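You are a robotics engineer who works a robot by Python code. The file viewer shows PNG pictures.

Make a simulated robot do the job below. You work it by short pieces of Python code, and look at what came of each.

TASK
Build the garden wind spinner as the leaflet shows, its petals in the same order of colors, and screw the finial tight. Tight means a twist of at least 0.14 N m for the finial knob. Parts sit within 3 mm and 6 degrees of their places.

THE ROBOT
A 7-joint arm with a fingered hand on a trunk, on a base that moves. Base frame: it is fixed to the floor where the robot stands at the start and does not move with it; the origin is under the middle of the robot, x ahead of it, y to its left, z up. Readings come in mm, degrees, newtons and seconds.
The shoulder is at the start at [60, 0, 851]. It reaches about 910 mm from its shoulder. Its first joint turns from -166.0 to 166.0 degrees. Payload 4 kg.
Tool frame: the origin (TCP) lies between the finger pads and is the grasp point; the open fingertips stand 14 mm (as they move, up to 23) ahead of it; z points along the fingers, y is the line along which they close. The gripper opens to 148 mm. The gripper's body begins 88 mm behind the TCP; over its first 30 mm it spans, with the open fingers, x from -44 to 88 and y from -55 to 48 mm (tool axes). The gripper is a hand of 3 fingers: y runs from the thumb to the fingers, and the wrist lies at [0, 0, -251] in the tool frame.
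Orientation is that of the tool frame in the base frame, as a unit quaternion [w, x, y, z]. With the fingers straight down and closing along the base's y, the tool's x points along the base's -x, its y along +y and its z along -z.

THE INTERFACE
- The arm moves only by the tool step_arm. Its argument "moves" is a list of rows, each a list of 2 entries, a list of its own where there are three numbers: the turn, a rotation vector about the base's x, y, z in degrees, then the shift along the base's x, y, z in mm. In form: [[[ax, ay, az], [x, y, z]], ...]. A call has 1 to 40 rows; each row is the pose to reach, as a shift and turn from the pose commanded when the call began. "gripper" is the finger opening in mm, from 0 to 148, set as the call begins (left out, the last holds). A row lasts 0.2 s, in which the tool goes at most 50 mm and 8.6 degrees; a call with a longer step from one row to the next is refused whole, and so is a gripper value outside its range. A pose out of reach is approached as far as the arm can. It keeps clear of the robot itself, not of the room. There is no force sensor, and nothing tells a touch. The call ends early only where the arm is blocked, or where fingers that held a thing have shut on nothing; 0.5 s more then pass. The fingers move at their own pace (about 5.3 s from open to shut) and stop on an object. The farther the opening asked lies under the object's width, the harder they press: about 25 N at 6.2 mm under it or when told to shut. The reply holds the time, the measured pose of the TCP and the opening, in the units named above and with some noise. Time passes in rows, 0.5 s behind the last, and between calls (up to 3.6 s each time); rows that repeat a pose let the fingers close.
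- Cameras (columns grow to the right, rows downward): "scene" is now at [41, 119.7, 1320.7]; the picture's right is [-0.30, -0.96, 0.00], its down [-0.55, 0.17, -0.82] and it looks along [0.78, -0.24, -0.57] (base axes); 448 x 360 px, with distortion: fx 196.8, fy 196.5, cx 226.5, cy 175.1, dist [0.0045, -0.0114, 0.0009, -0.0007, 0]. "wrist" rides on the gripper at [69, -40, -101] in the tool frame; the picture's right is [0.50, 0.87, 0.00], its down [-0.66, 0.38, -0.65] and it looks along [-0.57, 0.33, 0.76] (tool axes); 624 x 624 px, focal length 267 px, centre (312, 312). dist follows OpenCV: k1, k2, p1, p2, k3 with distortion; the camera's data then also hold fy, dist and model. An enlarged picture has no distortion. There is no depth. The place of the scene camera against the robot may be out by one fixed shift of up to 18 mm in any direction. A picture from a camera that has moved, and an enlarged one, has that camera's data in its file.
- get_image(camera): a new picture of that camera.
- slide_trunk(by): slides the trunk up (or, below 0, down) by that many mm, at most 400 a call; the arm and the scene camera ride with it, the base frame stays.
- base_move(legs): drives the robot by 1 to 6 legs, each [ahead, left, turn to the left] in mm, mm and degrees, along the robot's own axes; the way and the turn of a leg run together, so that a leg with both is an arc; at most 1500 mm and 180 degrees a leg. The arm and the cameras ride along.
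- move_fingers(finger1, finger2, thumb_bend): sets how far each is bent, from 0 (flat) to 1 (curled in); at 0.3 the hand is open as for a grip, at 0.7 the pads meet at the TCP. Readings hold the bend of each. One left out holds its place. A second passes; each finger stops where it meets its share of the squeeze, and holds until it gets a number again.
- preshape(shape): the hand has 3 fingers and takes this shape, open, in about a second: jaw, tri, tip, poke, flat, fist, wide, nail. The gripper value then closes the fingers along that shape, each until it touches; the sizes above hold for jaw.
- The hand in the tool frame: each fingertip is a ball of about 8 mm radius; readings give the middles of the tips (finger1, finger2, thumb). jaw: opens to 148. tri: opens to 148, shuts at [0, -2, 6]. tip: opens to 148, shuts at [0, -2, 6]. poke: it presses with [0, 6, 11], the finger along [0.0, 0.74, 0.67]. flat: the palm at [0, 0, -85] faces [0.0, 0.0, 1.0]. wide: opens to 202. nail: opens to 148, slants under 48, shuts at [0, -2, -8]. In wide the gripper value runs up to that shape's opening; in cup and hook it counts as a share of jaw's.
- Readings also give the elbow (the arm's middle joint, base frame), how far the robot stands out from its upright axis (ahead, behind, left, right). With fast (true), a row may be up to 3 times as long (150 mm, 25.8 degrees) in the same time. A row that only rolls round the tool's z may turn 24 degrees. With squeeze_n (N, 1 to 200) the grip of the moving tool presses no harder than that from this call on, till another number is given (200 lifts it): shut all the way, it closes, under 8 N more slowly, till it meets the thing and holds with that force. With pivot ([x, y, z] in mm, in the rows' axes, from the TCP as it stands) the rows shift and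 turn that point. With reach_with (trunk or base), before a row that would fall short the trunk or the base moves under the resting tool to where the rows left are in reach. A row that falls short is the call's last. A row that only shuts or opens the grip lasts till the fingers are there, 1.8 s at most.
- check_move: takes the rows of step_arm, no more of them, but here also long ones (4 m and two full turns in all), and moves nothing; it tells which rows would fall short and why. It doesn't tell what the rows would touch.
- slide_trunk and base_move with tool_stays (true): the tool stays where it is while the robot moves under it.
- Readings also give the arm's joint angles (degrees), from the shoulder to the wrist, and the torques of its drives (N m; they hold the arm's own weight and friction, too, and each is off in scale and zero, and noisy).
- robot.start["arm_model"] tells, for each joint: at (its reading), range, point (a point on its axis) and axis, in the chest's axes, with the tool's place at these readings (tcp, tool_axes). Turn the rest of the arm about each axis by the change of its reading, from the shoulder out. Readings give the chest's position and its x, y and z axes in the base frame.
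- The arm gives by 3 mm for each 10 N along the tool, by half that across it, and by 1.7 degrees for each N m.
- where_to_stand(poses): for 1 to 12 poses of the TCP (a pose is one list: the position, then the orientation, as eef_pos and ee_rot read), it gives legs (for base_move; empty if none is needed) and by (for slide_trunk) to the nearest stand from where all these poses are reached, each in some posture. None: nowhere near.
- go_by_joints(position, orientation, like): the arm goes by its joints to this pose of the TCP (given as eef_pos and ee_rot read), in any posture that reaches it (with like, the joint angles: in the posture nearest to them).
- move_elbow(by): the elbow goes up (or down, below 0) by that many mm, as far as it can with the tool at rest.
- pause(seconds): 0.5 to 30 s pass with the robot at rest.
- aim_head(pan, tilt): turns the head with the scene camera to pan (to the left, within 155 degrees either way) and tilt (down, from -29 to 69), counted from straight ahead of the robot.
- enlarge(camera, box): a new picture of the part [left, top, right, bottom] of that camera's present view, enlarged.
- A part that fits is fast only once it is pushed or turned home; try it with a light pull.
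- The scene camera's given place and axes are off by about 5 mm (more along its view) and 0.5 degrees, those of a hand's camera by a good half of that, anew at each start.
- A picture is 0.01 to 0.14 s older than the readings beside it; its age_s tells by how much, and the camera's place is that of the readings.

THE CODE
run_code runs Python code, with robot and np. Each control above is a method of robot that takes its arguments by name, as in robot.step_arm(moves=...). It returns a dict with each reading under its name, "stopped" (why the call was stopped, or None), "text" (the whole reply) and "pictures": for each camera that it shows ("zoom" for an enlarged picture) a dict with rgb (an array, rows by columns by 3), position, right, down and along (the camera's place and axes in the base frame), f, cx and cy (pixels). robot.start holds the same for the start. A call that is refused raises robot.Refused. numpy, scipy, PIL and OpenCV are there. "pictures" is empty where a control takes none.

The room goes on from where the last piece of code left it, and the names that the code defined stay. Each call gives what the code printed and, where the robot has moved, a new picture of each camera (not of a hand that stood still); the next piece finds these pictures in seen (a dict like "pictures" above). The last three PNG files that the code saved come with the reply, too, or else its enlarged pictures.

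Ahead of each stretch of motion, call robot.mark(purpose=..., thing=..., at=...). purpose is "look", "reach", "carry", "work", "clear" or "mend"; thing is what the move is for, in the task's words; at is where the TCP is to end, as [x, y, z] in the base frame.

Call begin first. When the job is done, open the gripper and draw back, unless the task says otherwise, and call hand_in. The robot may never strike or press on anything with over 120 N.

Request:
begin()

```text
The code runs in /workdir/runs/start0.
t: 0.0
eef_pos: [265.5, -186.4, 1053.6]
ee_rot: [0.0, 0.0, 1.0, 0.0]
opening: 147.8
shape: jaw
bend: [0.3, 0.3, 0.3]
fingertips: [[71.4, 40.1, 6.0], [-71.1, 41.0, 6.2], [0.5, -82.1, 6.5]]
joint angles: [-15.9, -16.3, -41.2, 86.2, -11.1, 106.0, -117.3]
joint torques: [0.11, -1.3, 1.59, -7.22, 0.05, 0.06, -0.07]
elbow: [-1.7, -40.3, 1182.0]
trunk travel left (down, up): [-286.0, 304.0]
robot x, y, heading: [1.0, -1.5, -0.1]
stands out: [348.0, 285.0, 316.0, 277.0]
chest position: [-0.7, 0.6, 851.2]
chest axes: [[1.0, 0.0, 0.0], [0.0, 1.0, 0.0], [0.0, 0.0, 1.0]]
head pan, tilt: [-17.2, 35.0]
at 0 s; pictures: scene, wrist
```

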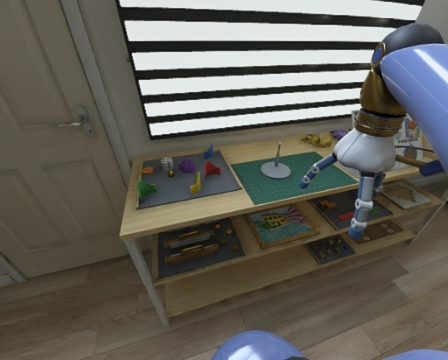

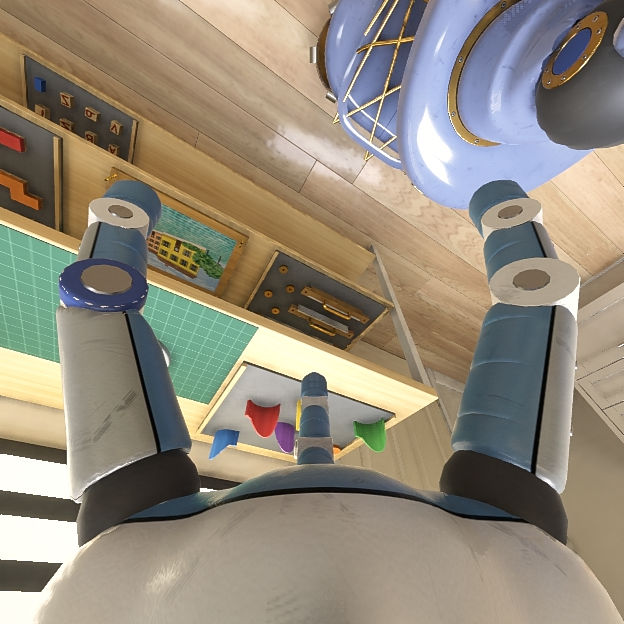

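```python
import numpy as np, cv2
from PIL import Image
print(robot.start.keys())
print(robot.start['arm_model'])
for k,p in robot.start['pictures'].items():
    print(k,{a:b for a,b in p.items() if a!='rgb'})
r=robot.enlarge(camera='scene',box=[125,130,245,220]); z1=r['pictures']['zoom']
print(r['text'])
print({a:b for a,b in z1.items() if a!='rgb'}, z1['rgb'].shape)
r=robot.enlarge(camera='scene',box=[235,120,355,210]); z2=r['pictures']['zoom']
r=robot.enlarge(camera='scene',box=[328,90,448,180]); z3=r['pictures']['zoom']
```

```text
dict_keys(['stopped', 'text', 't', 'eef_pos', 'ee_rot', 'opening', 'shape', 'bend', 'fingertips', 'joint angles', 'joint torques', 'elbow', 'trunk travel left (down, up)', 'robot x, y, heading', 'stands out', 'chest position', 'chest axes', 'head pan, tilt', 'pictures', 'arm_model'])
{'at': [-15.86, -16.33, -41.22, 86.17, -11.12, 105.97, -117.29], 'range': [[-164.0, 164.0], [-84.0, 118.0], [-147.0, 147.0], [2.0, 147.0], [-164.0, 164.0], [-115.0, 115.0], [-172.0, 172.0]], 'point': [[60.0, 0.0, -161.7], [60.0, 0.0, 0.2], [32.7, -7.8, 97.1], [0.9, -41.8, 330.9], [77.3, -89.2, 393.8], [265.2, -186.1, 454.3], [265.2, -186.1, 384.3]], 'axis': [[0.0, 0.0, -1.0], [-0.2732, 0.9619, 0.0], [-0.2705, -0.0769, 0.9596], [0.4028, 0.8963, 0.1853], [0.8544, -0.4408, 0.2751], [0.4585, 0.8887, -0.0001], [0.0, -0.0001, -1.0]], 'slides': [False, False, False, False, False, False, False], 'tcp': [265.2, -186.2, 203.7], 'tool_axes': [[-1.0, 0.0001, 0.0], [0.0001, 1.0, -0.0001], [0.0, -0.0001, -1.0]]}
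scene {'position': array([  41. ,  119.7, 1320.7]), 'right': array([-0.2963, -0.9551,  0.    ]), 'down': array([-0.5474,  0.1698, -0.8195]), 'along': array([ 0.7827, -0.2428, -0.5731]), 'f': 196.8, 'cx': 226.5, 'cy': 175.1, 'fy': 196.5, 'dist': array([ 0.0045, -0.0114,  0.0009, -0.0007,  0.    ]), 'model': 'radial', 'age_s': 0.025}
wrist {'position': array([ 196.5, -224.9, 1156.1]), 'right': array([-4.993e-01,  8.665e-01, -5.000e-04]), 'down': array([0.6558, 0.3782, 0.6533]), 'along': array([ 0.5663,  0.3259, -0.7571]), 'f': 267.2, 'cx': 312.0, 'cy': 312.0, 'age_s': 0.022}
3.74 times; it has an f, cx and cy of its own
{'position': array([  41. ,  119.7, 1320.7]), 'right': array([-0.2963, -0.9551,  0.    ]), 'down': array([-0.5474,  0.1698, -0.8195]), 'along': array([ 0.7827, -0.2428, -0.5731]), 'f': 735.4, 'cx': 378.8, 'cy': 179.6, 'age_s': 0.025} (358, 448, 3)
at 0 s; pictures: 002_zoom.png, 003_zoom.png, 004_zoom.png
```

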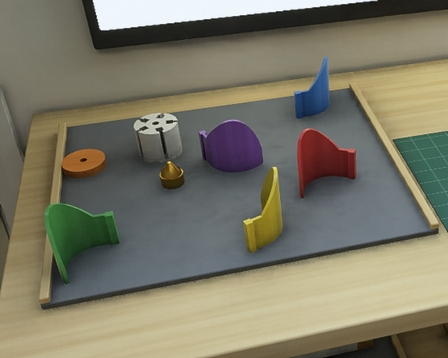

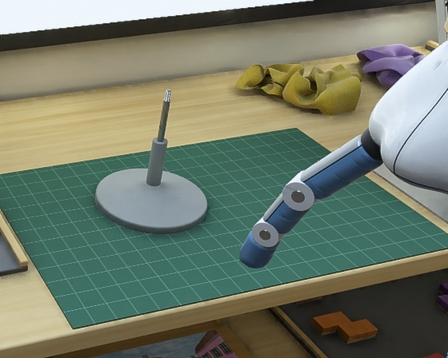

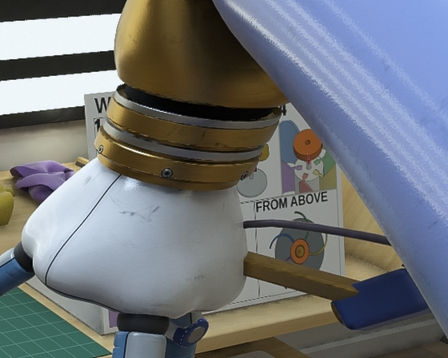

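```python
def zoom(cam,box,name=None,scale=2):
    r=robot.enlarge(camera=cam,box=box); z=r['pictures']['zoom']
    if name:
        im=Image.fromarray(z['rgb']); im=im.resize((int(im.width*scale),int(im.height*scale)),Image.LANCZOS); im.save(name)
    return z
def ray(p,u,v):
    if 'dist' in p:
        K=np.array([[p['f'],0,p['cx']],[0,p.get('fy',p['f']),p['cy']],[0,0,1]])
        x,y=cv2.undistortPoints(np.array([[[u,v]]],float),K,np.array(p['dist']))[0,0]
    else:
        x=(u-p['cx'])/p['f']; y=(v-p['cy'])/p['f']
    d=np.array(p['along'])+x*np.array(p['right'])+y*np.array(p['down'])
    return np.array(p['position'],float),d/np.linalg.norm(d)
def onz(p,u,v,z):
    o,d=ray(p,u,v); return o+d*(z-o[2])/d[2]
def proj(p,X):
    X=np.atleast_2d(X)-np.array(p['position'])
    x=X@np.array(p['right']); y=X@np.array(p['down']); z=X@np.array(p['along'])
    return np.stack([p['cx']+p['f']*x/z,p['cy']+p.get('fy',p['f'])*y/z],-1)
def tri(obs):
    A=np.zeros((3,3));b=np.zeros(3)
    rs=[ray(*o) for o in obs]
    for o,d in rs:
        M=np.eye(3)-np.outer(d,d);A+=M;b+=M@o
    X=np.linalg.solve(A,b)
    return X,[np.linalg.norm((np.eye(3)-np.outer(d,d))@(X-o)) for o,d in rs]
np.set_printoptions(precision=2,suppress=True)
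za=zoom('scene',[132,145,207,205],'a.png')
zb=zoom('wrist',[200,350,400,500],'b.png',1.5)
zc=zoom('scene',[373,105,448,170],'c.png')
print(zb['rgb'].shape)
```

```text
(624, 624, 3)
at 0 s; pictures: a.png, b.png, c.png
```

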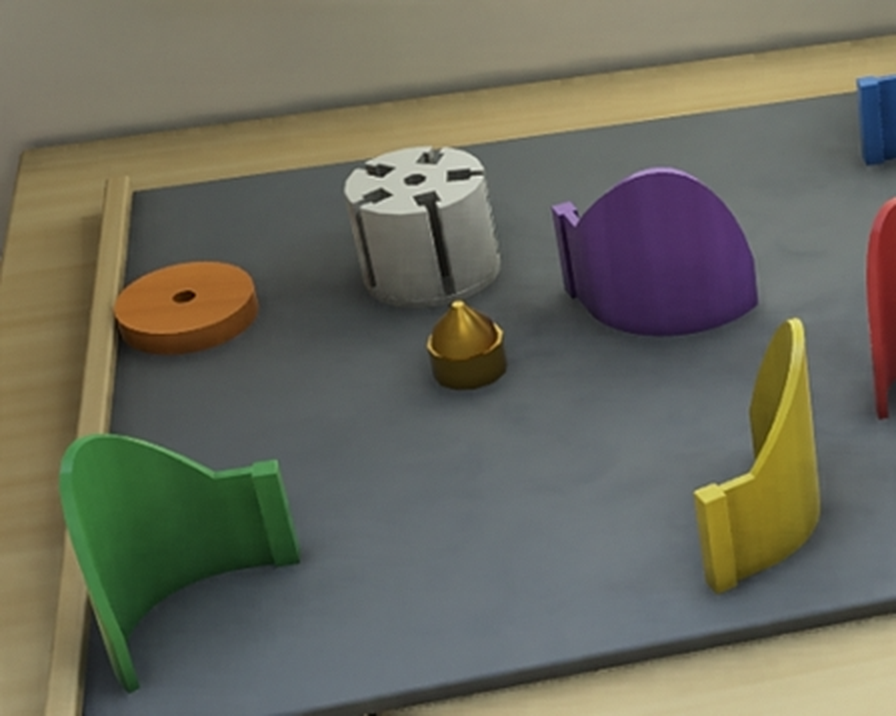

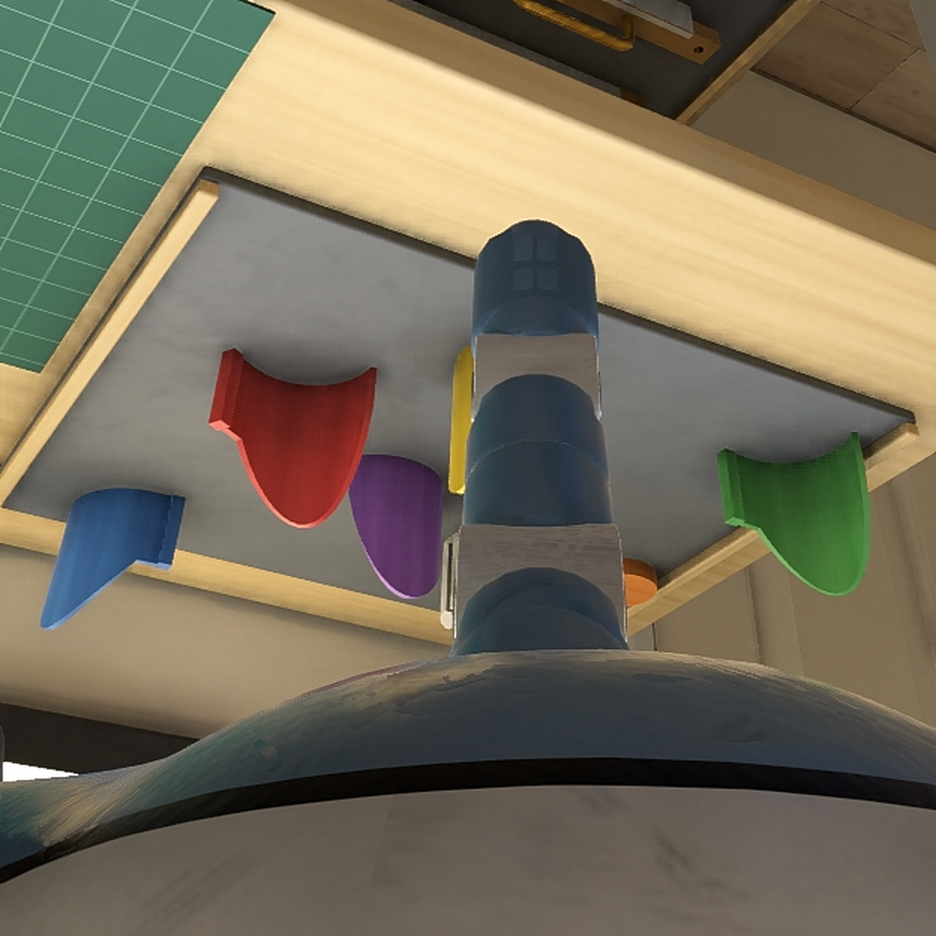

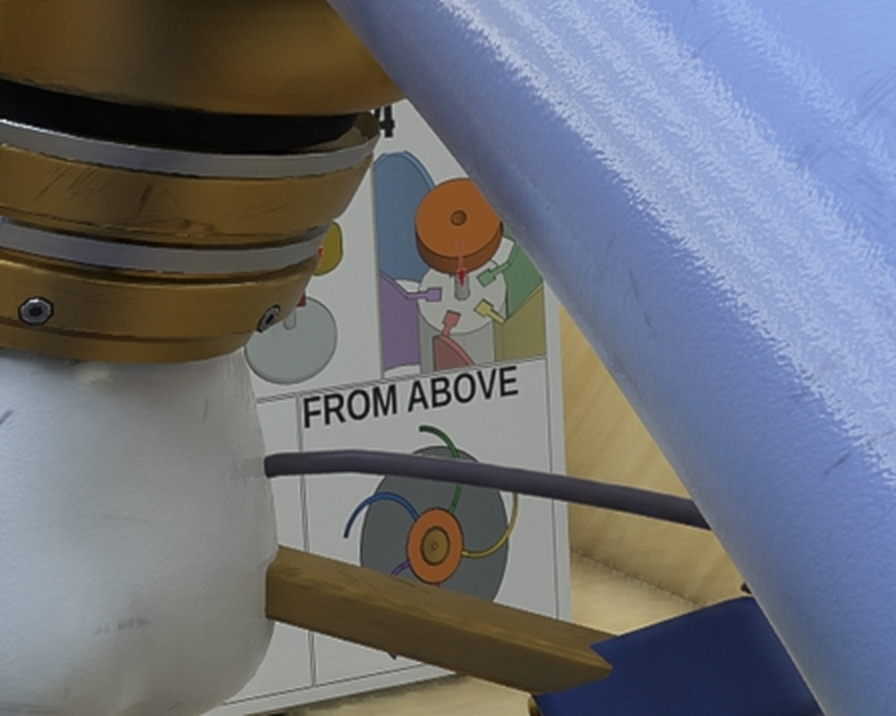

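```python
print('green tip',tri([(za,131/2,688/2),(zb,857/1.5,433/1.5)]))
print('green key top',tri([(za,265/2,463/2),(zb,735/1.5,522/1.5)]))
print('tray nl',tri([(z1,42,306),(zb,913/1.5,411/1.5)]))
print('tray nr',tri([(z1,438,236),(zb,205/1.5,167/1.5)]))
print('red tip',tri([(z1,302,196),(zb,374/1.5,368/1.5)]))
print('mat corner',tri([(z2,74,328),(zb,274/1.5,12/1.5)]))
```

```text
green tip (array([666.35, 258.34, 810.64]), [np.float64(5.500858836248175), np.float64(5.500858836248105)])
green key top (array([719.82, 208.89, 849.82]), [np.float64(4.94439364310604), np.float64(4.944393643106146)])
tray nl (array([646.52, 283.01, 801.79]), [np.float64(4.20774197640399), np.float64(4.207741976404261)])
tray nr (array([ 628.88, -130.78,  808.29]), [np.float64(6.869853773426831), np.float64(6.869853773426732)])
red tip (array([734.4 ,  -1.03, 814.31]), [np.float64(4.29021134245628), np.float64(4.290211342456444)])
mat corner (array([ 527.96, -141.71,  811.01]), [np.float64(4.765433609601678), np.float64(4.7654336096015815)])
at 0 s; pictures: none, as the robot has not moved
```

```python
S=robot.start['pictures']['scene']
for n,(p,u,v,z) in dict(stand=(z2,153,198,812),hub=(z1,160,150,810),disc=(z1,84,165,812),fin=(z1,172,182,810),purple=(z1,206,160,810),blue=(z1,300,116,810),red=(z1,352,179,810),yellow=(z1,252,250,810),green=(z1,115,243,810),
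   bench_nl=(S,120,235,805),bench_fl=(S,133,163,805),bench_n2=(S,358,183,805),leaf_bl=(z3,105,335,805),leaf_br=(z3,345,285,805),mat_fr=(z2,297,129,805)).items():
    print(n,onz(p,u,v,z))
print(onz(S,167,327,0))
Image.fromarray(S['rgb']).resize((1344,1080),Image.LANCZOS).save('a.png')
```

```text
stand [ 706.9  -330.31  812.  ]
hub [885.26 152.35 810.  ]
disc [874.49 244.58 812.  ]
fin [807.56 143.06 810.  ]
purple [844.13  98.48 810.  ]
blue [917.33 -38.06 810.  ]
red [749.33 -65.99 810.  ]
yellow [653.47  71.21 810.  ]
green [708.81 210.49 810.  ]
bench_nl [527.85 323.36 805.  ]
bench_fl [985.59 316.98 805.  ]
bench_n2 [ 519.95 -625.44  805.  ]
leaf_bl [ 554.03 -656.15  805.  ]
leaf_br [  549.87 -1074.08   805.  ]
mat_fr [ 818.57 -632.    805.  ]
[532.72 313.32   0.  ]
at 0 s; pictures: a.png
```

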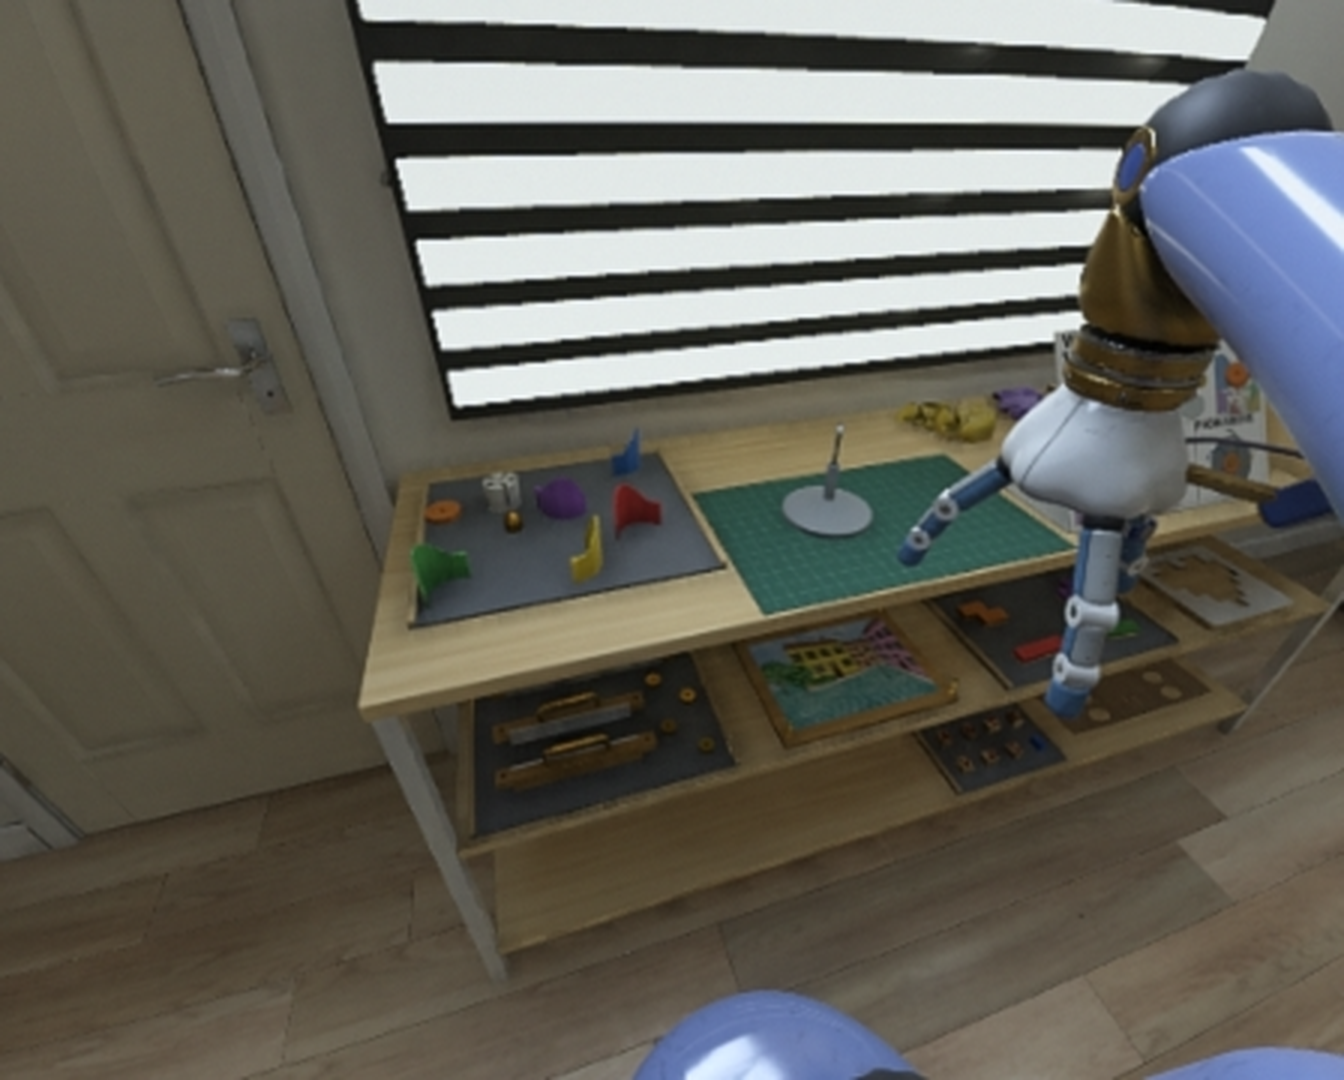

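```python
from scipy.spatial.transform import Rotation as Rot
R0=np.diag([-1.,1,-1])
def Ryaw(a): return Rot.from_euler('z',a,degrees=True).as_matrix()@R0
def quat(R):
    q=Rot.from_matrix(R).as_quat(); return [q[3],q[0],q[1],q[2]]
def q2R(q): return Rot.from_quat([q[1],q[2],q[3],q[0]]).as_matrix()
P=[[885,152,835],[874,245,820],[935,-60,860],[707,-330,1000],[707,-380,1000],[750,-330,1000],[700,250,860]]
r=robot.where_to_stand(poses=[p+quat(Ryaw(0)) for p in P]); print(r['text'])
for p in P:
    r=robot.where_to_stand(poses=[p+quat(Ryaw(0))]); print(p,r['text'])
am=robot.start['arm_model']
pt=np.array(am['point']); ax=np.array(am['axis'])
def fk(q):
    T=np.eye(4); pts=[]
    for i in range(7):
        Rr=Rot.from_rotvec(ax[i]/np.linalg.norm(ax[i])*np.radians(q[i]-am['at'][i])).as_matrix()
        A=np.eye(4);A[:3,:3]=Rr;A[:3,3]=pt[i]-Rr@pt[i]
        pts.append(T[:3,:3]@pt[i]+T[:3,3]); T=T@A
    return T[:3,:3]@np.array(am['tcp'])+T[:3,3], T[:3,:3]@np.array(am['tool_axes']).T, np.array(pts)
for e in [2,10,20,30,40,50,60,86]:
    q=list(am['at']);q[3]=e
    print(e,np.linalg.norm(fk(q)[2][5]-pt[1]))
```

```text
legs: None
by: None
[885, 152, 835] legs: [[675.0, 600.0, 0.0]]
by: 0.0
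[874, 245, 820] legs: [[450.0, 600.0, 0.0]]
by: 100.0
[935, -60, 860] legs: None
by: None
[707, -330, 1000] legs: [[225.0, -75.0, 0.0]]
by: 200.0
[707, -380, 1000] legs: [[225.0, -150.0, 0.0]]
by: 200.0
[750, -330, 1000] legs: [[225.0, -225.0, 0.0]]
by: 200.0
[700, 250, 860] legs: [[225.0, 75.0, 0.0]]
by: 0.0
2 661.1048678932046
10 663.7846325072531
20 662.5884214585421
30 656.3514956499026
40 645.1213792267853
50 628.98364917891
60 608.0612940913494
86 532.5164156302749
at 0 s; pictures: scene, wrist
```

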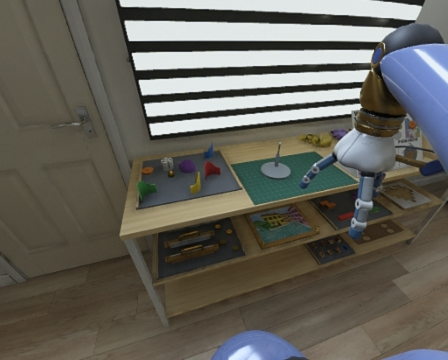

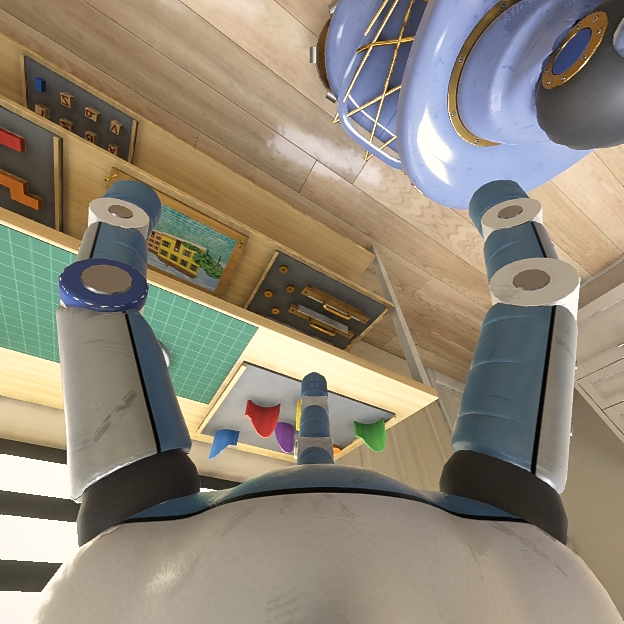

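```python
p0=np.array(robot.start['eef_pos'])
for z in [560,600,700,780]:
  for d in [560,600,620,640,655]:
    r=robot.check_move(moves=[[[0,0,0],list(np.array([500,0,800])-p0)],[[0,0,0],list(np.array([60+d,0,z])-p0)]])
    print(z,d,r['text'][:300].replace('\n',' | '))
```

```text
560 560 every row is in reach | fingertips at the last pose, as now bent (base frame): [[549.0, 41.0, 555.0], [691.0, 41.0, 555.0], [620.0, -82.0, 555.0]]
560 600 every row is in reach | fingertips at the last pose, as now bent (base frame): [[589.0, 41.0, 555.0], [731.0, 41.0, 555.0], [660.0, -82.0, 555.0]]
560 620 every row is in reach | fingertips at the last pose, as now bent (base frame): [[609.0, 41.0, 555.0], [751.0, 41.0, 555.0], [680.0, -82.0, 555.0]]
560 640 every row is in reach | fingertips at the last pose, as now bent (base frame): [[629.0, 41.0, 555.0], [771.0, 41.0, 555.0], [700.0, -82.0, 555.0]]
560 655 every row is in reach | fingertips at the last pose, as now bent (base frame): [[644.0, 41.0, 555.0], [786.0, 41.0, 555.0], [715.0, -82.0, 555.0]]
600 560 every row is in reach | fingertips at the last pose, as now bent (base frame): [[549.0, 41.0, 595.0], [691.0, 41.0, 595.0], [620.0, -82.0, 595.0]]
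600 600 every row is in reach | fingertips at the last pose, as now bent (base frame): [[589.0, 41.0, 595.0], [731.0, 41.0, 595.0], [660.0, -82.0, 595.0]]
600 620 every row is in reach | fingertips at the last pose, as now bent (base frame): [[609.0, 41.0, 595.0], [751.0, 41.0, 595.0], [680.0, -82.0, 595.0]]
600 640 every row is in reach | fingertips at the last pose, as now bent (base frame): [[629.0, 41.0, 595.0], [771.0, 41.0, 595.0], [700.0, -82.0, 595.0]]
600 655 every row is in reach | fingertips at the last pose, as now bent (base frame): [[644.0, 41.0, 595.0], [786.0, 41.0, 595.0], [715.0, -82.0, 595.0]]
700 560 every row is in reach | fingertips at the last pose, as now bent (base frame): [[549.0, 41.0, 695.0], [691.0, 41.0, 695.0], [620.0, -82.0, 695.0]]
700 600 every row is in reach | fingertips at the last pose, as now bent (base frame): [[589.0, 41.0, 695.0], [731.0, 41.0, 695.0], [660.0, -82.0, 695.0]]
700 620 every row is in reach | fingertips at the last pose, as now bent (base frame): [[609.0, 41.0, 695.0], [751.0, 41.0, 695.0], [680.0, -82.0, 695.0]]
700 640 every row is in reach | fingertips at the last pose, as now bent (base frame): [[629.0, 41.0, 695.0], [771.0, 41.0, 695.0], [700.0, -82.0, 695.0]]
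700 655 every row is in reach | fingertips at the last pose, as now bent (base frame): [[644.0, 41.0, 695.0], [786.0, 41.0, 695.0], [715.0, -82.0, 695.0]]
780 560 every row is in reach | fingertips at the last pose, as now bent (base frame): [[549.0, 41.0, 775.0], [691.0, 41.0, 775.0], [620.0, -82.0, 775.0]]
780 600 every row is in reach | fingertips at the last pose, as now bent (base frame): [[589.0, 41.0, 775.0], [731.0, 41.0, 775.0], [660.0, -82.0, 775.0]]
780 620 every row is in reach | fingertips at the last pose, as now bent (base frame): [[609.0, 41.0, 775.0], [751.0, 41.0, 775.0], [680.0, -82.0, 775.0]]
780 640 every row is in reach | fingertips at the last pose, as now bent (base frame): [[629.0, 41.0, 775.0], [771.0, 41.0, 775.0], [700.0, -82.0, 775.0]]
780 655 would fall short: row 2 (row 2: the arm is stretched; short by 16.0 mm and 0.0 degrees; the last pose is in reach with the trunk moved by 100.0 mm; with reach_with the robot looks for a place from which the rows are in reach) | fingertips at the last pose, as now bent (base frame): [[644.0, 41.0, 775.
at 0 s; pictures: scene, wrist
```

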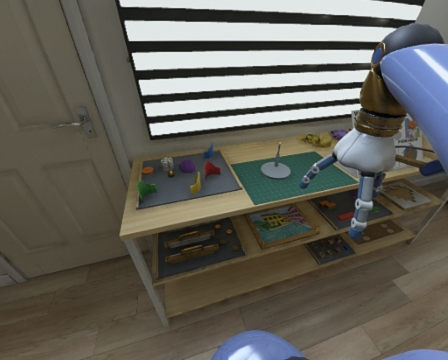

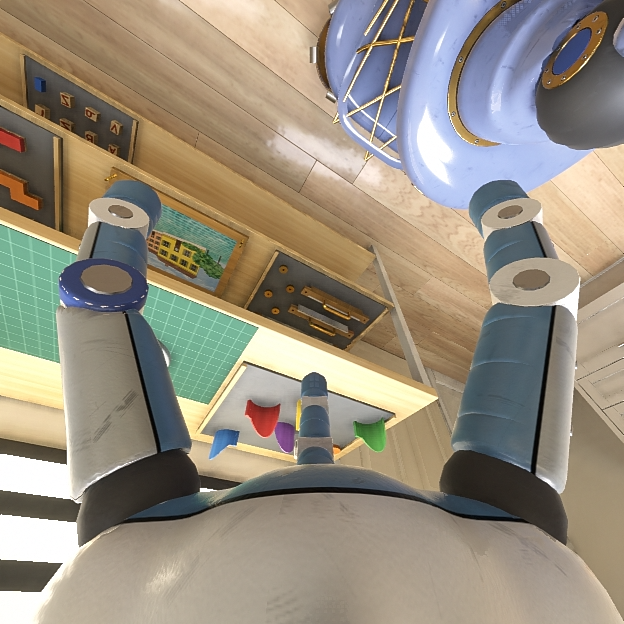

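```python
from scipy.interpolate import PchipInterpolator, CubicSpline
for i in range(2):
    r=robot.get_image(camera='wrist'); print(r.keys(), r['text'], r['pictures']['wrist']['position'])
LOG=[]
class St: pass
st=St(); st.p=np.array([265.3,-186.3,1053.8]); st.R=R0.copy()
def show(r):
    print('t',r.get('t'),'stopped',r['stopped'],'pos',r['eef_pos'],'rot',(Rot.from_matrix(q2R(r['ee_rot'])@R0.T).as_euler('zyx',degrees=True)),'open',r['opening'],'\n  q',r['joint angles'],'tau',r['joint torques'],'\n  tips',r['fingertips'],'base',r['robot x, y, heading'],'chest',r['chest position'],'cmd',st.p)
def send(poses,quiet=False,**kw):
    rows=[[list(map(float,Rot.from_matrix(R@st.R.T).as_rotvec(degrees=True))),list(map(float,np.array(p)-st.p))] for p,R in poses]
    r=robot.step_arm(moves=rows,**kw)
    st.p=np.array(poses[-1][0],float); st.R=poses[-1][1].copy(); st.r=r
    LOG.append((st.p.copy(),st.R.copy(),r))
    if not quiet: show(r)
    if r['stopped']: print('STOPPED',r['text'])
    return r
def path(wps,v=40,w=7.5,blend=30,acc=14):
    """wps: list of (pos,R); rounded corners, eased speed; v mm/row, w deg/row"""
    W=[(st.p.copy(),st.R.copy())]+[(np.array(p,float),R) for p,R in wps]
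    Ps=[];Rs=[]
    for (p0,Ra),(p1,Rb) in zip(W[:-1],W[1:]):
        rv=Rot.from_matrix(Rb@Ra.T).as_rotvec(degrees=True)
        L=max(np.linalg.norm(p1-p0),np.linalg.norm(rv)*v/w); n=max(int(np.ceil(L*2)),1)
        for s in np.arange(n)/n:
            Ps.append(p0+s*(p1-p0)); Rs.append(Rot.from_rotvec(rv*s,degrees=True).as_matrix()@Ra)
    Ps.append(W[-1][0]);Rs.append(W[-1][1])
    X=np.hstack([np.array(Ps),np.array(Rs).reshape(-1,9)])
    k=int(min(blend*2,len(X)-1))
    if k>0 and len(wps)>1:
        Xp=np.vstack([2*X[0]-X[k:0:-1],X,2*X[-1]-X[-2:-k-2:-1]])
        ker=np.hanning(2*k+3)[1:-1];ker/=ker.sum()
        X=np.stack([np.convolve(Xp[:,j],ker,'valid') for j in range(12)],1)
    L=(len(X)-1)/2
    n=1
    while True:
        sp=np.array([min(v,acc*(i+0.6),acc*(n-i-0.4)) for i in range(n)])
        if sp.sum()>=L: break
        n+=1
    s=np.cumsum(sp)/sp.sum()*(len(X)-1)
    out=[]
    for si in s:
        i=min(int(si),len(X)-2); x=X[i]+(si-i)*(X[i+1]-X[i])
        U,_,Vt=np.linalg.svd(x[3:].reshape(3,3)); out.append((x[:3],U@Vt))
    out[-1]=W[-1]
    return out
def go(wps,v=40,w=7.5,blend=30,acc=14,**kw):
    ps=path(wps,v,w,blend,acc)
    while len(ps)>40:
        r=send(ps[:40],quiet=True,**kw); ps=ps[40:]
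        if r['stopped']: return r
    return send(ps,**kw)
def check(wps):
    rows=[[list(map(float,Rot.from_matrix(R@st.R.T).as_rotvec(degrees=True))),list(map(float,np.array(p)-st.p))] for p,R in wps]
    return robot.check_move(moves=rows)['text']
robot.mark(purpose='reach',thing='hub',at=[560,60,1040])
r=robot.slide_trunk(by=240,tool_stays=True); show(r)
print(check([([560,60,1040],Ryaw(0))]))
```

```text
dict_keys(['stopped', 'text', 'taken', 'pictures']) taken [ 196.5 -224.9 1156.1]
dict_keys(['stopped', 'text', 'taken', 'pictures']) taken [ 196.5 -224.9 1156.1]
t 4.0 stopped None pos [264.6, -187.1, 1054.6] rot [ 0.  0. -0.] open 147.8 
  q [-14.7, -16.8, -48.3, 129.0, -14.0, 63.1, -115.9] tau [0.63, -1.78, 1.9, -7.59, -0.03, 0.12, -0.04] 
  tips [[71.4, 40.1, 6.0], [-71.1, 41.0, 6.2], [0.5, -82.1, 6.5]] base [1.0, -1.5, -0.1] chest [0.2, -0.4, 1090.3] cmd [ 265.3 -186.3 1053.8]
every row is in reach
fingertips at the last pose, as now bent (base frame): [[489.0, 101.0, 1035.0], [631.0, 101.0, 1035.0], [560.0, -22.0, 1035.0]]
at 4 s; pictures: scene, wrist
```

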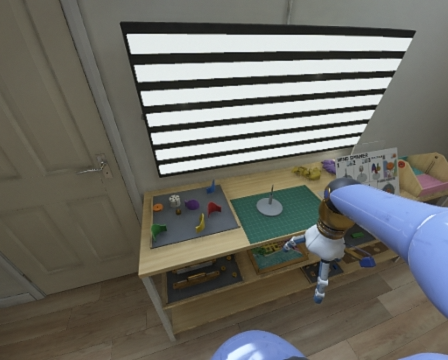

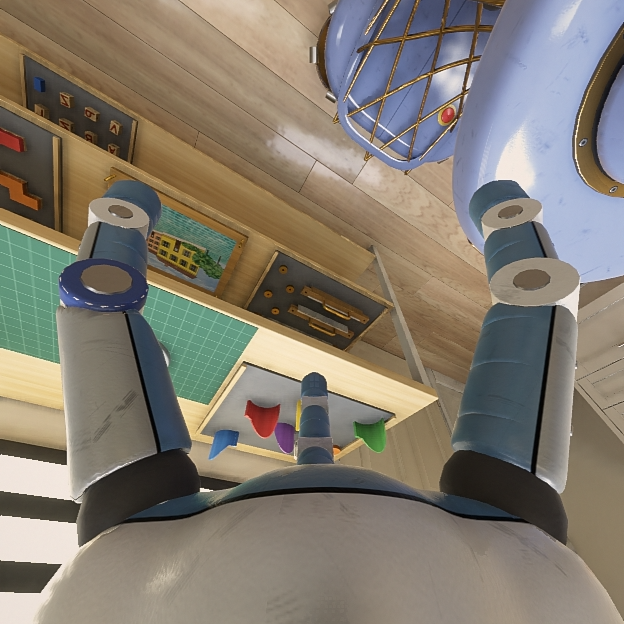

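```python
S2=seen['scene']
y1=zoom('scene',[145,175,225,240]); y2=zoom('scene',[232,170,307,230],'b.png')
y3=zoom('scene',[330,142,405,202],'a.png',2.5)
```

```text
at 4 s; pictures: b.png, a.png
```

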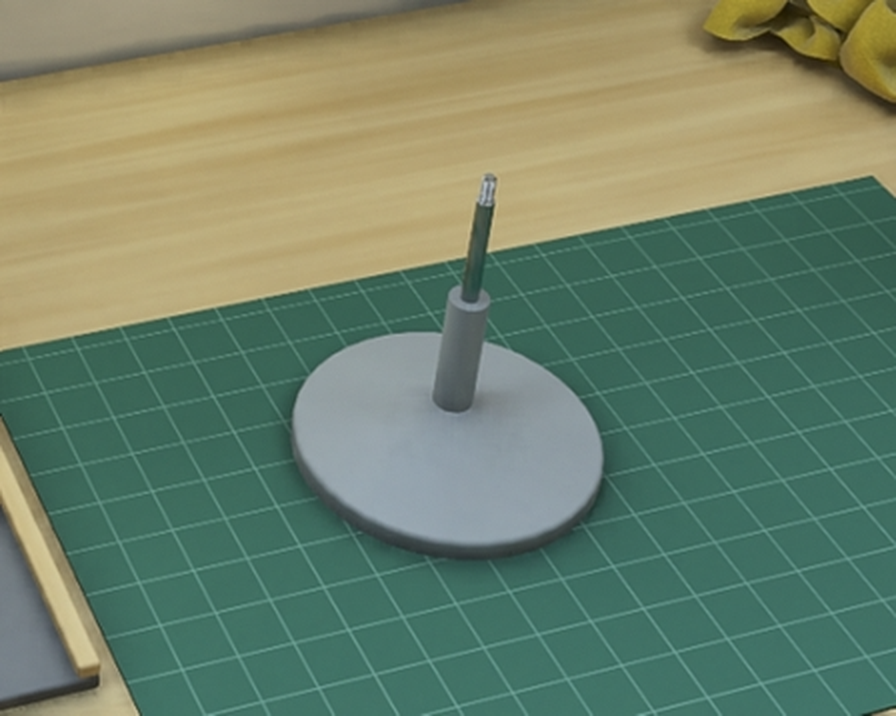

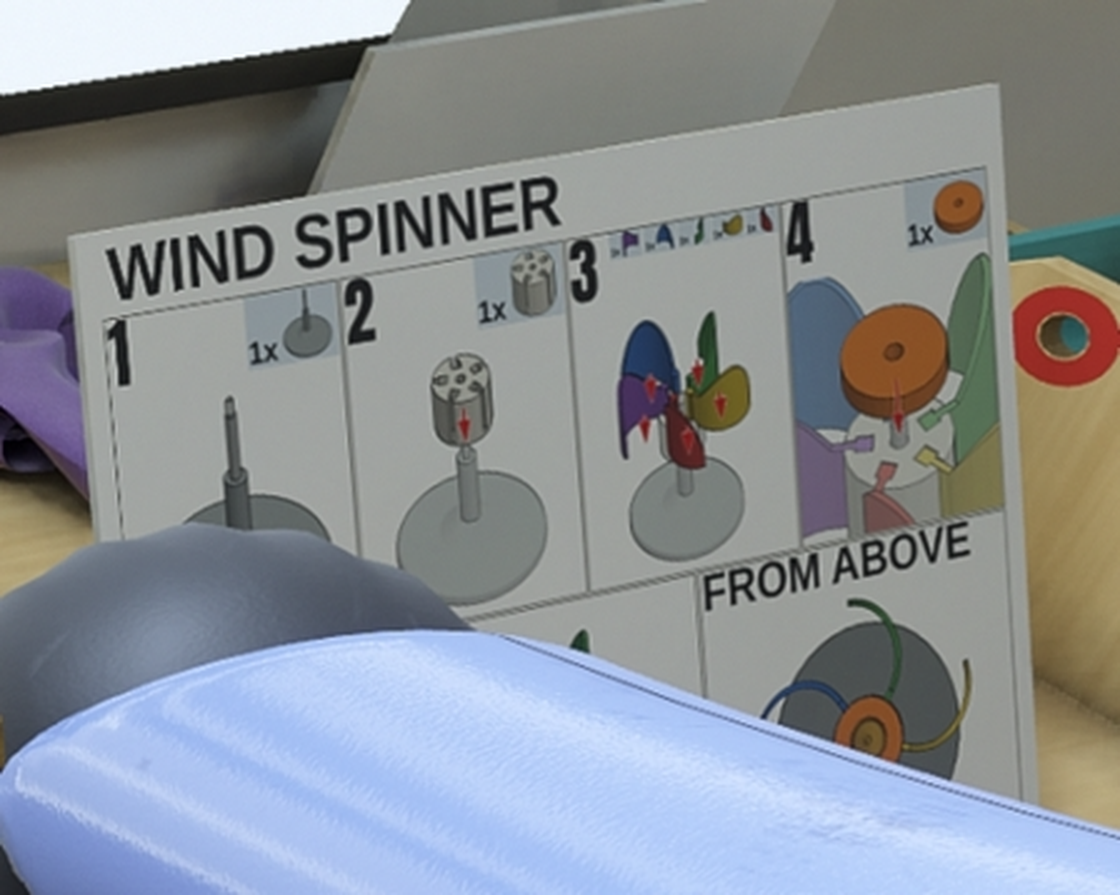

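```python
r=go([([560,60,1010],Ryaw(0))],gripper=100)
S3=r['pictures']['scene']; W3=r['pictures']['wrist']
y4=zoom('scene',[325,142,425,227],'a.png',2.5)
y5=zoom('scene',[333,170,408,230],'b.png',2.5)
```

```text
t 7.2 stopped None pos [559.8, 60.3, 1011.1] rot [ 0.  0. -0.] open 101.0 
  q [-27.5, 32.0, -29.7, 86.1, 16.7, 66.4, -95.2] tau [0.09, -15.86, -2.33, -6.96, 0.1, -0.04, -0.11] 
  tips [[49.9, 28.7, 6.1], [-49.9, 29.1, 5.8], [-0.1, -58.4, 6.3]] base [1.0, -1.5, -0.1] chest [-0.2, -0.5, 1092.0] cmd [ 560.   60. 1010.]
Traceback (most recent call last):
  File "code9", line 3, in <module>
    S3=r['pictures']['scene']; W3=r['pictures']['wrist']
       ~~~~~~~~~~~~~^^^^^^^^^
KeyError: 'scene'
at 7 s; pictures: scene, wrist
```

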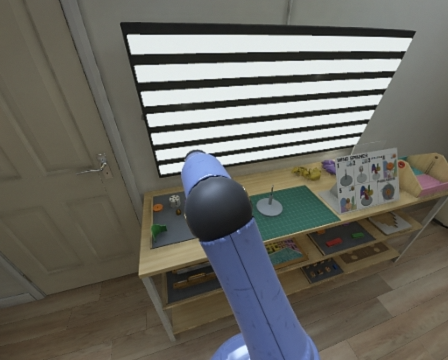

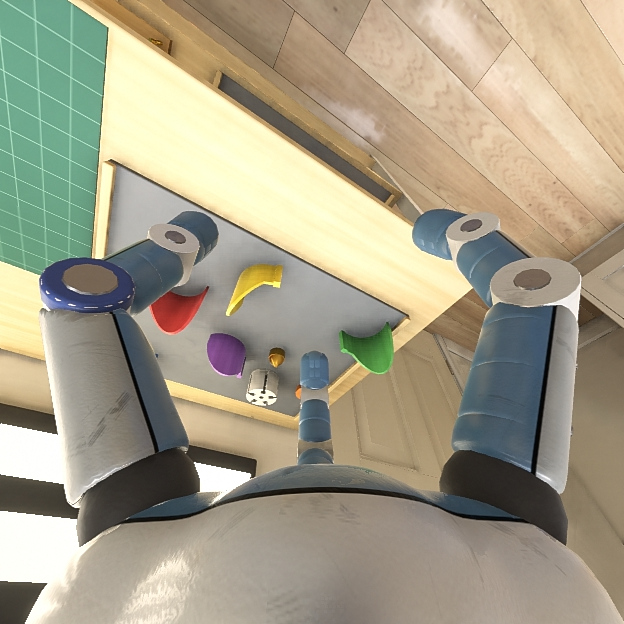

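```python
print(st.r['text'])
S3=seen['scene']; W3=seen['wrist']
y4=zoom('scene',[325,142,425,227],'a.png',2.5)
y5=zoom('scene',[333,165,408,225],'b.png',2.5)
w3a=zoom('wrist',[195,250,405,420],'c.png',1.5)
w3h=zoom('wrist',[210,320,314,424]); w3y=zoom('wrist',[200,240,304,344]); w3g=zoom('wrist',[315,295,419,399]); w3r=zoom('wrist',[145,275,255,385])
```

```text
t: 7.2
eef_pos: [559.8, 60.3, 1011.1]
ee_rot: [0.0, 0.0, 1.0, 0.0]
opening: 101.0
shape: jaw
bend: [0.43, 0.43, 0.43]
fingertips: [[49.9, 28.7, 6.1], [-49.9, 29.1, 5.8], [-0.1, -58.4, 6.3]]
joint angles: [-27.5, 32.0, -29.7, 86.1, 16.7, 66.4, -95.2]
joint torques: [0.09, -15.86, -2.33, -6.96, 0.1, -0.04, -0.11]
elbow: [252.1, 78.8, 1359.9]
joints allow a turn about the tool's z of: [300.0, -90.0]
trunk travel left (down, up): [-526.0, 64.0]
robot x, y, heading: [1.0, -1.5, -0.1]
stands out: [636.0, 285.0, 317.0, 261.0]
chest position: [-0.2, -0.5, 1092.0]
chest axes: [[1.0, 0.0, 0.0], [0.0, 1.0, -0.0001], [0.0, 0.0001, 1.0]]
head pan, tilt: [-17.2, 35.0]
at 7 s; pictures: a.png, b.png, c.png
```

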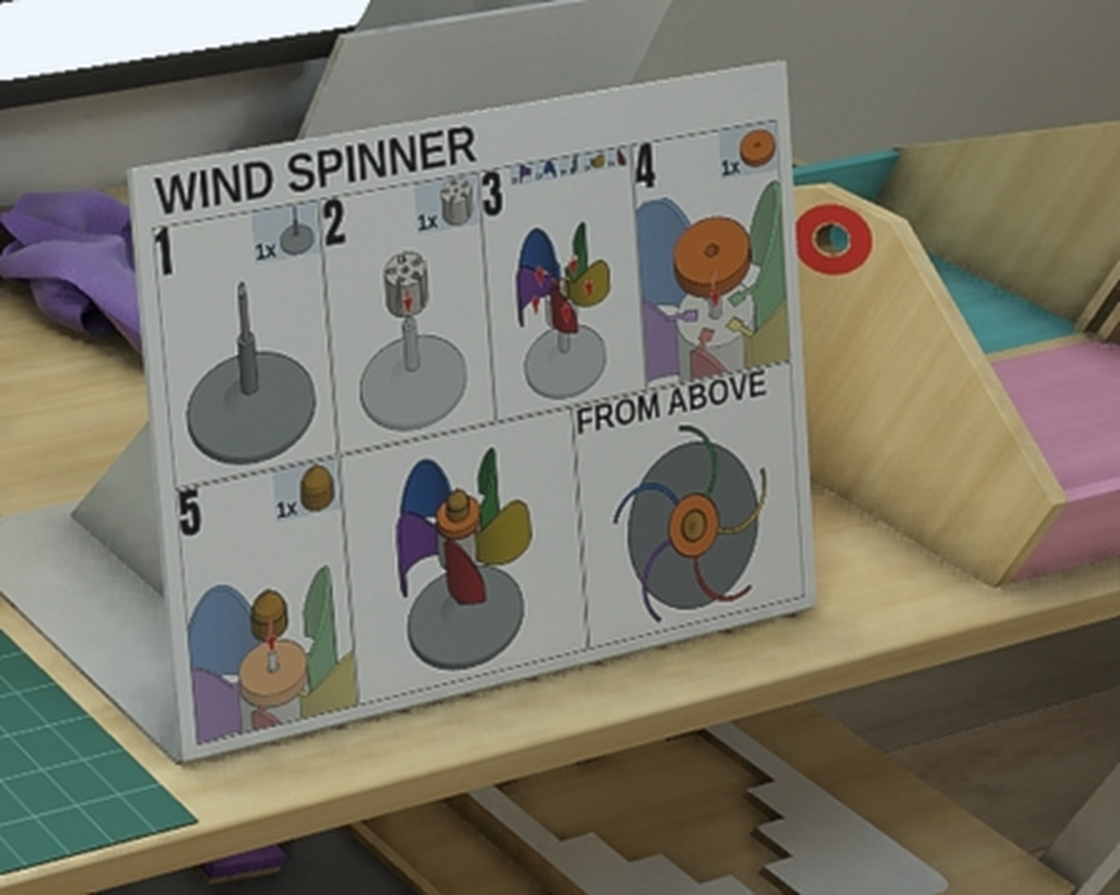

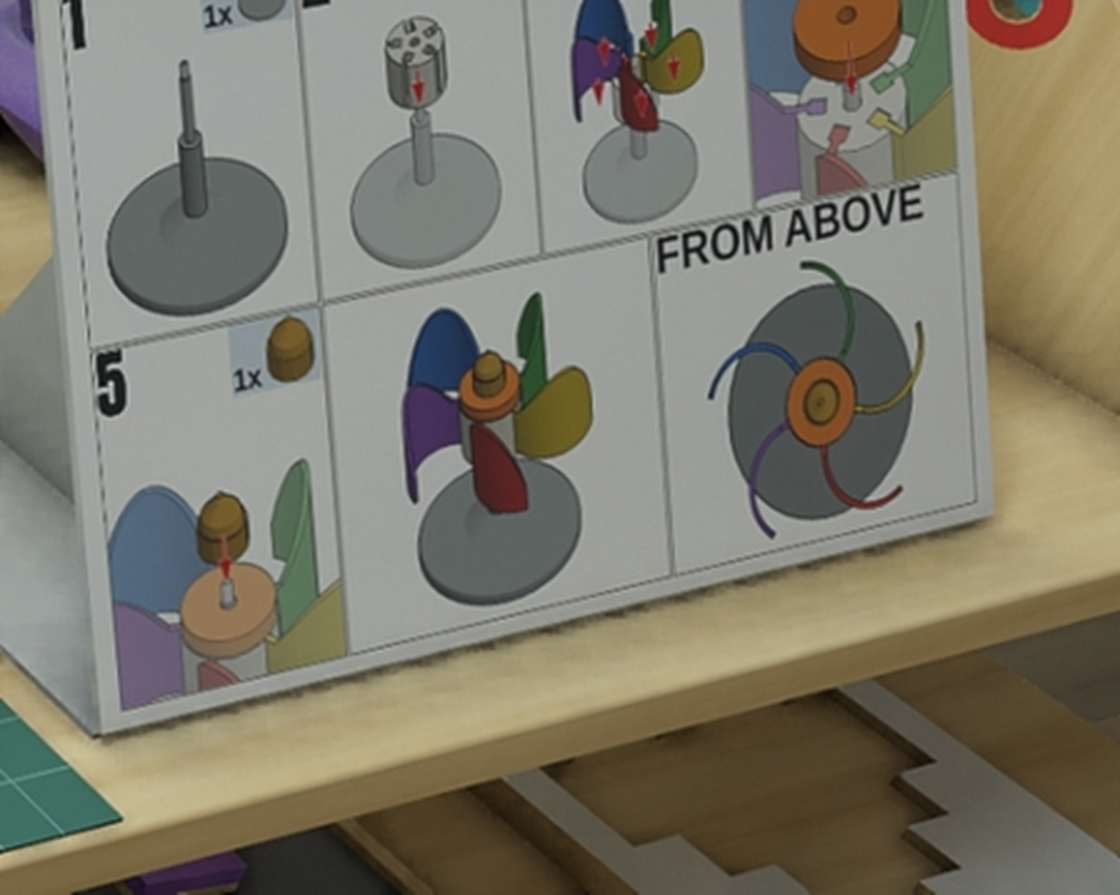

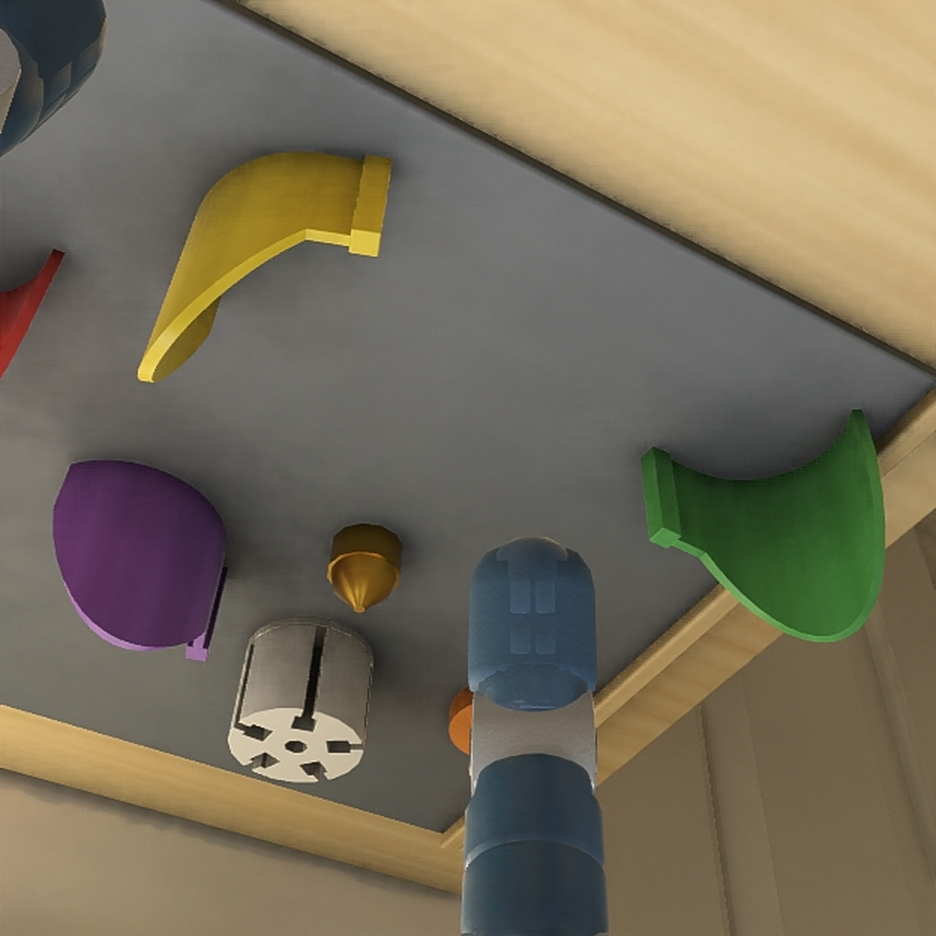

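```python
def sv(z,name,scale=1.5):
    im=Image.fromarray(z['rgb'] if isinstance(z,dict) else z); im.resize((int(im.width*scale),int(im.height*scale)),Image.LANCZOS).save(name)
print('green tip',tri([(w3a,857/1.5,410/1.5),(zb,856/1.5,433/1.5)]))
print('green key top',tri([(w3a,664/1.5,538/1.5),(zb,735/1.5,522/1.5)]))
print('red tip',tri([(w3a,58/1.5,251/1.5),(zb,374/1.5,368/1.5)]))
print('hub top',tri([(w3a,296/1.5,746/1.5),(za,415/2,180/2)]))
print('fin top',tri([(w3a,360/1.5,609/1.5),(za,458/2,303/2)]))
print('spindle top',tri([(y2,489/2,177/2),(z2,167.5,91)]))
print('spindle shoulder',tri([(y2,469/2,298/2),(z2,160,141)]))
print('spindle foot',tri([(y2,453/2,398/2),(z2,153.5,181)]))
sv(w3h,'a.png');sv(w3y,'b.png');sv(y1,'c.png',2.5)
```

```text
green tip (array([678.63, 265.85, 808.72]), [np.float64(0.047165585830769116), np.float64(0.04716558583092866)])
green key top (array([732.79, 216.76, 847.88]), [np.float64(0.22836312063717032), np.float64(0.22836312063725808)])
red tip (array([751.32,   4.64, 808.34]), [np.float64(0.41056447807787), np.float64(0.4105644780778017)])
hub top (array([892.85, 152.58, 852.73]), [np.float64(6.761215602894907), np.float64(6.761215602894698)])
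fin top (array([824.18, 144.85, 835.54]), [np.float64(6.69902599104176), np.float64(6.699025991041853)])
spindle top (array([ 721.15, -335.62,  951.38]), [np.float64(0.9295347586926721), np.float64(0.9295347586927551)])
spindle shoulder (array([ 718.35, -334.62,  886.74]), [np.float64(0.5015389557075337), np.float64(0.5015389557077069)])
spindle foot (array([ 712.54, -331.26,  833.58]), [np.float64(0.5483220207804141), np.float64(0.5483220207805288)])
at 7 s; pictures: a.png, b.png, c.png
```

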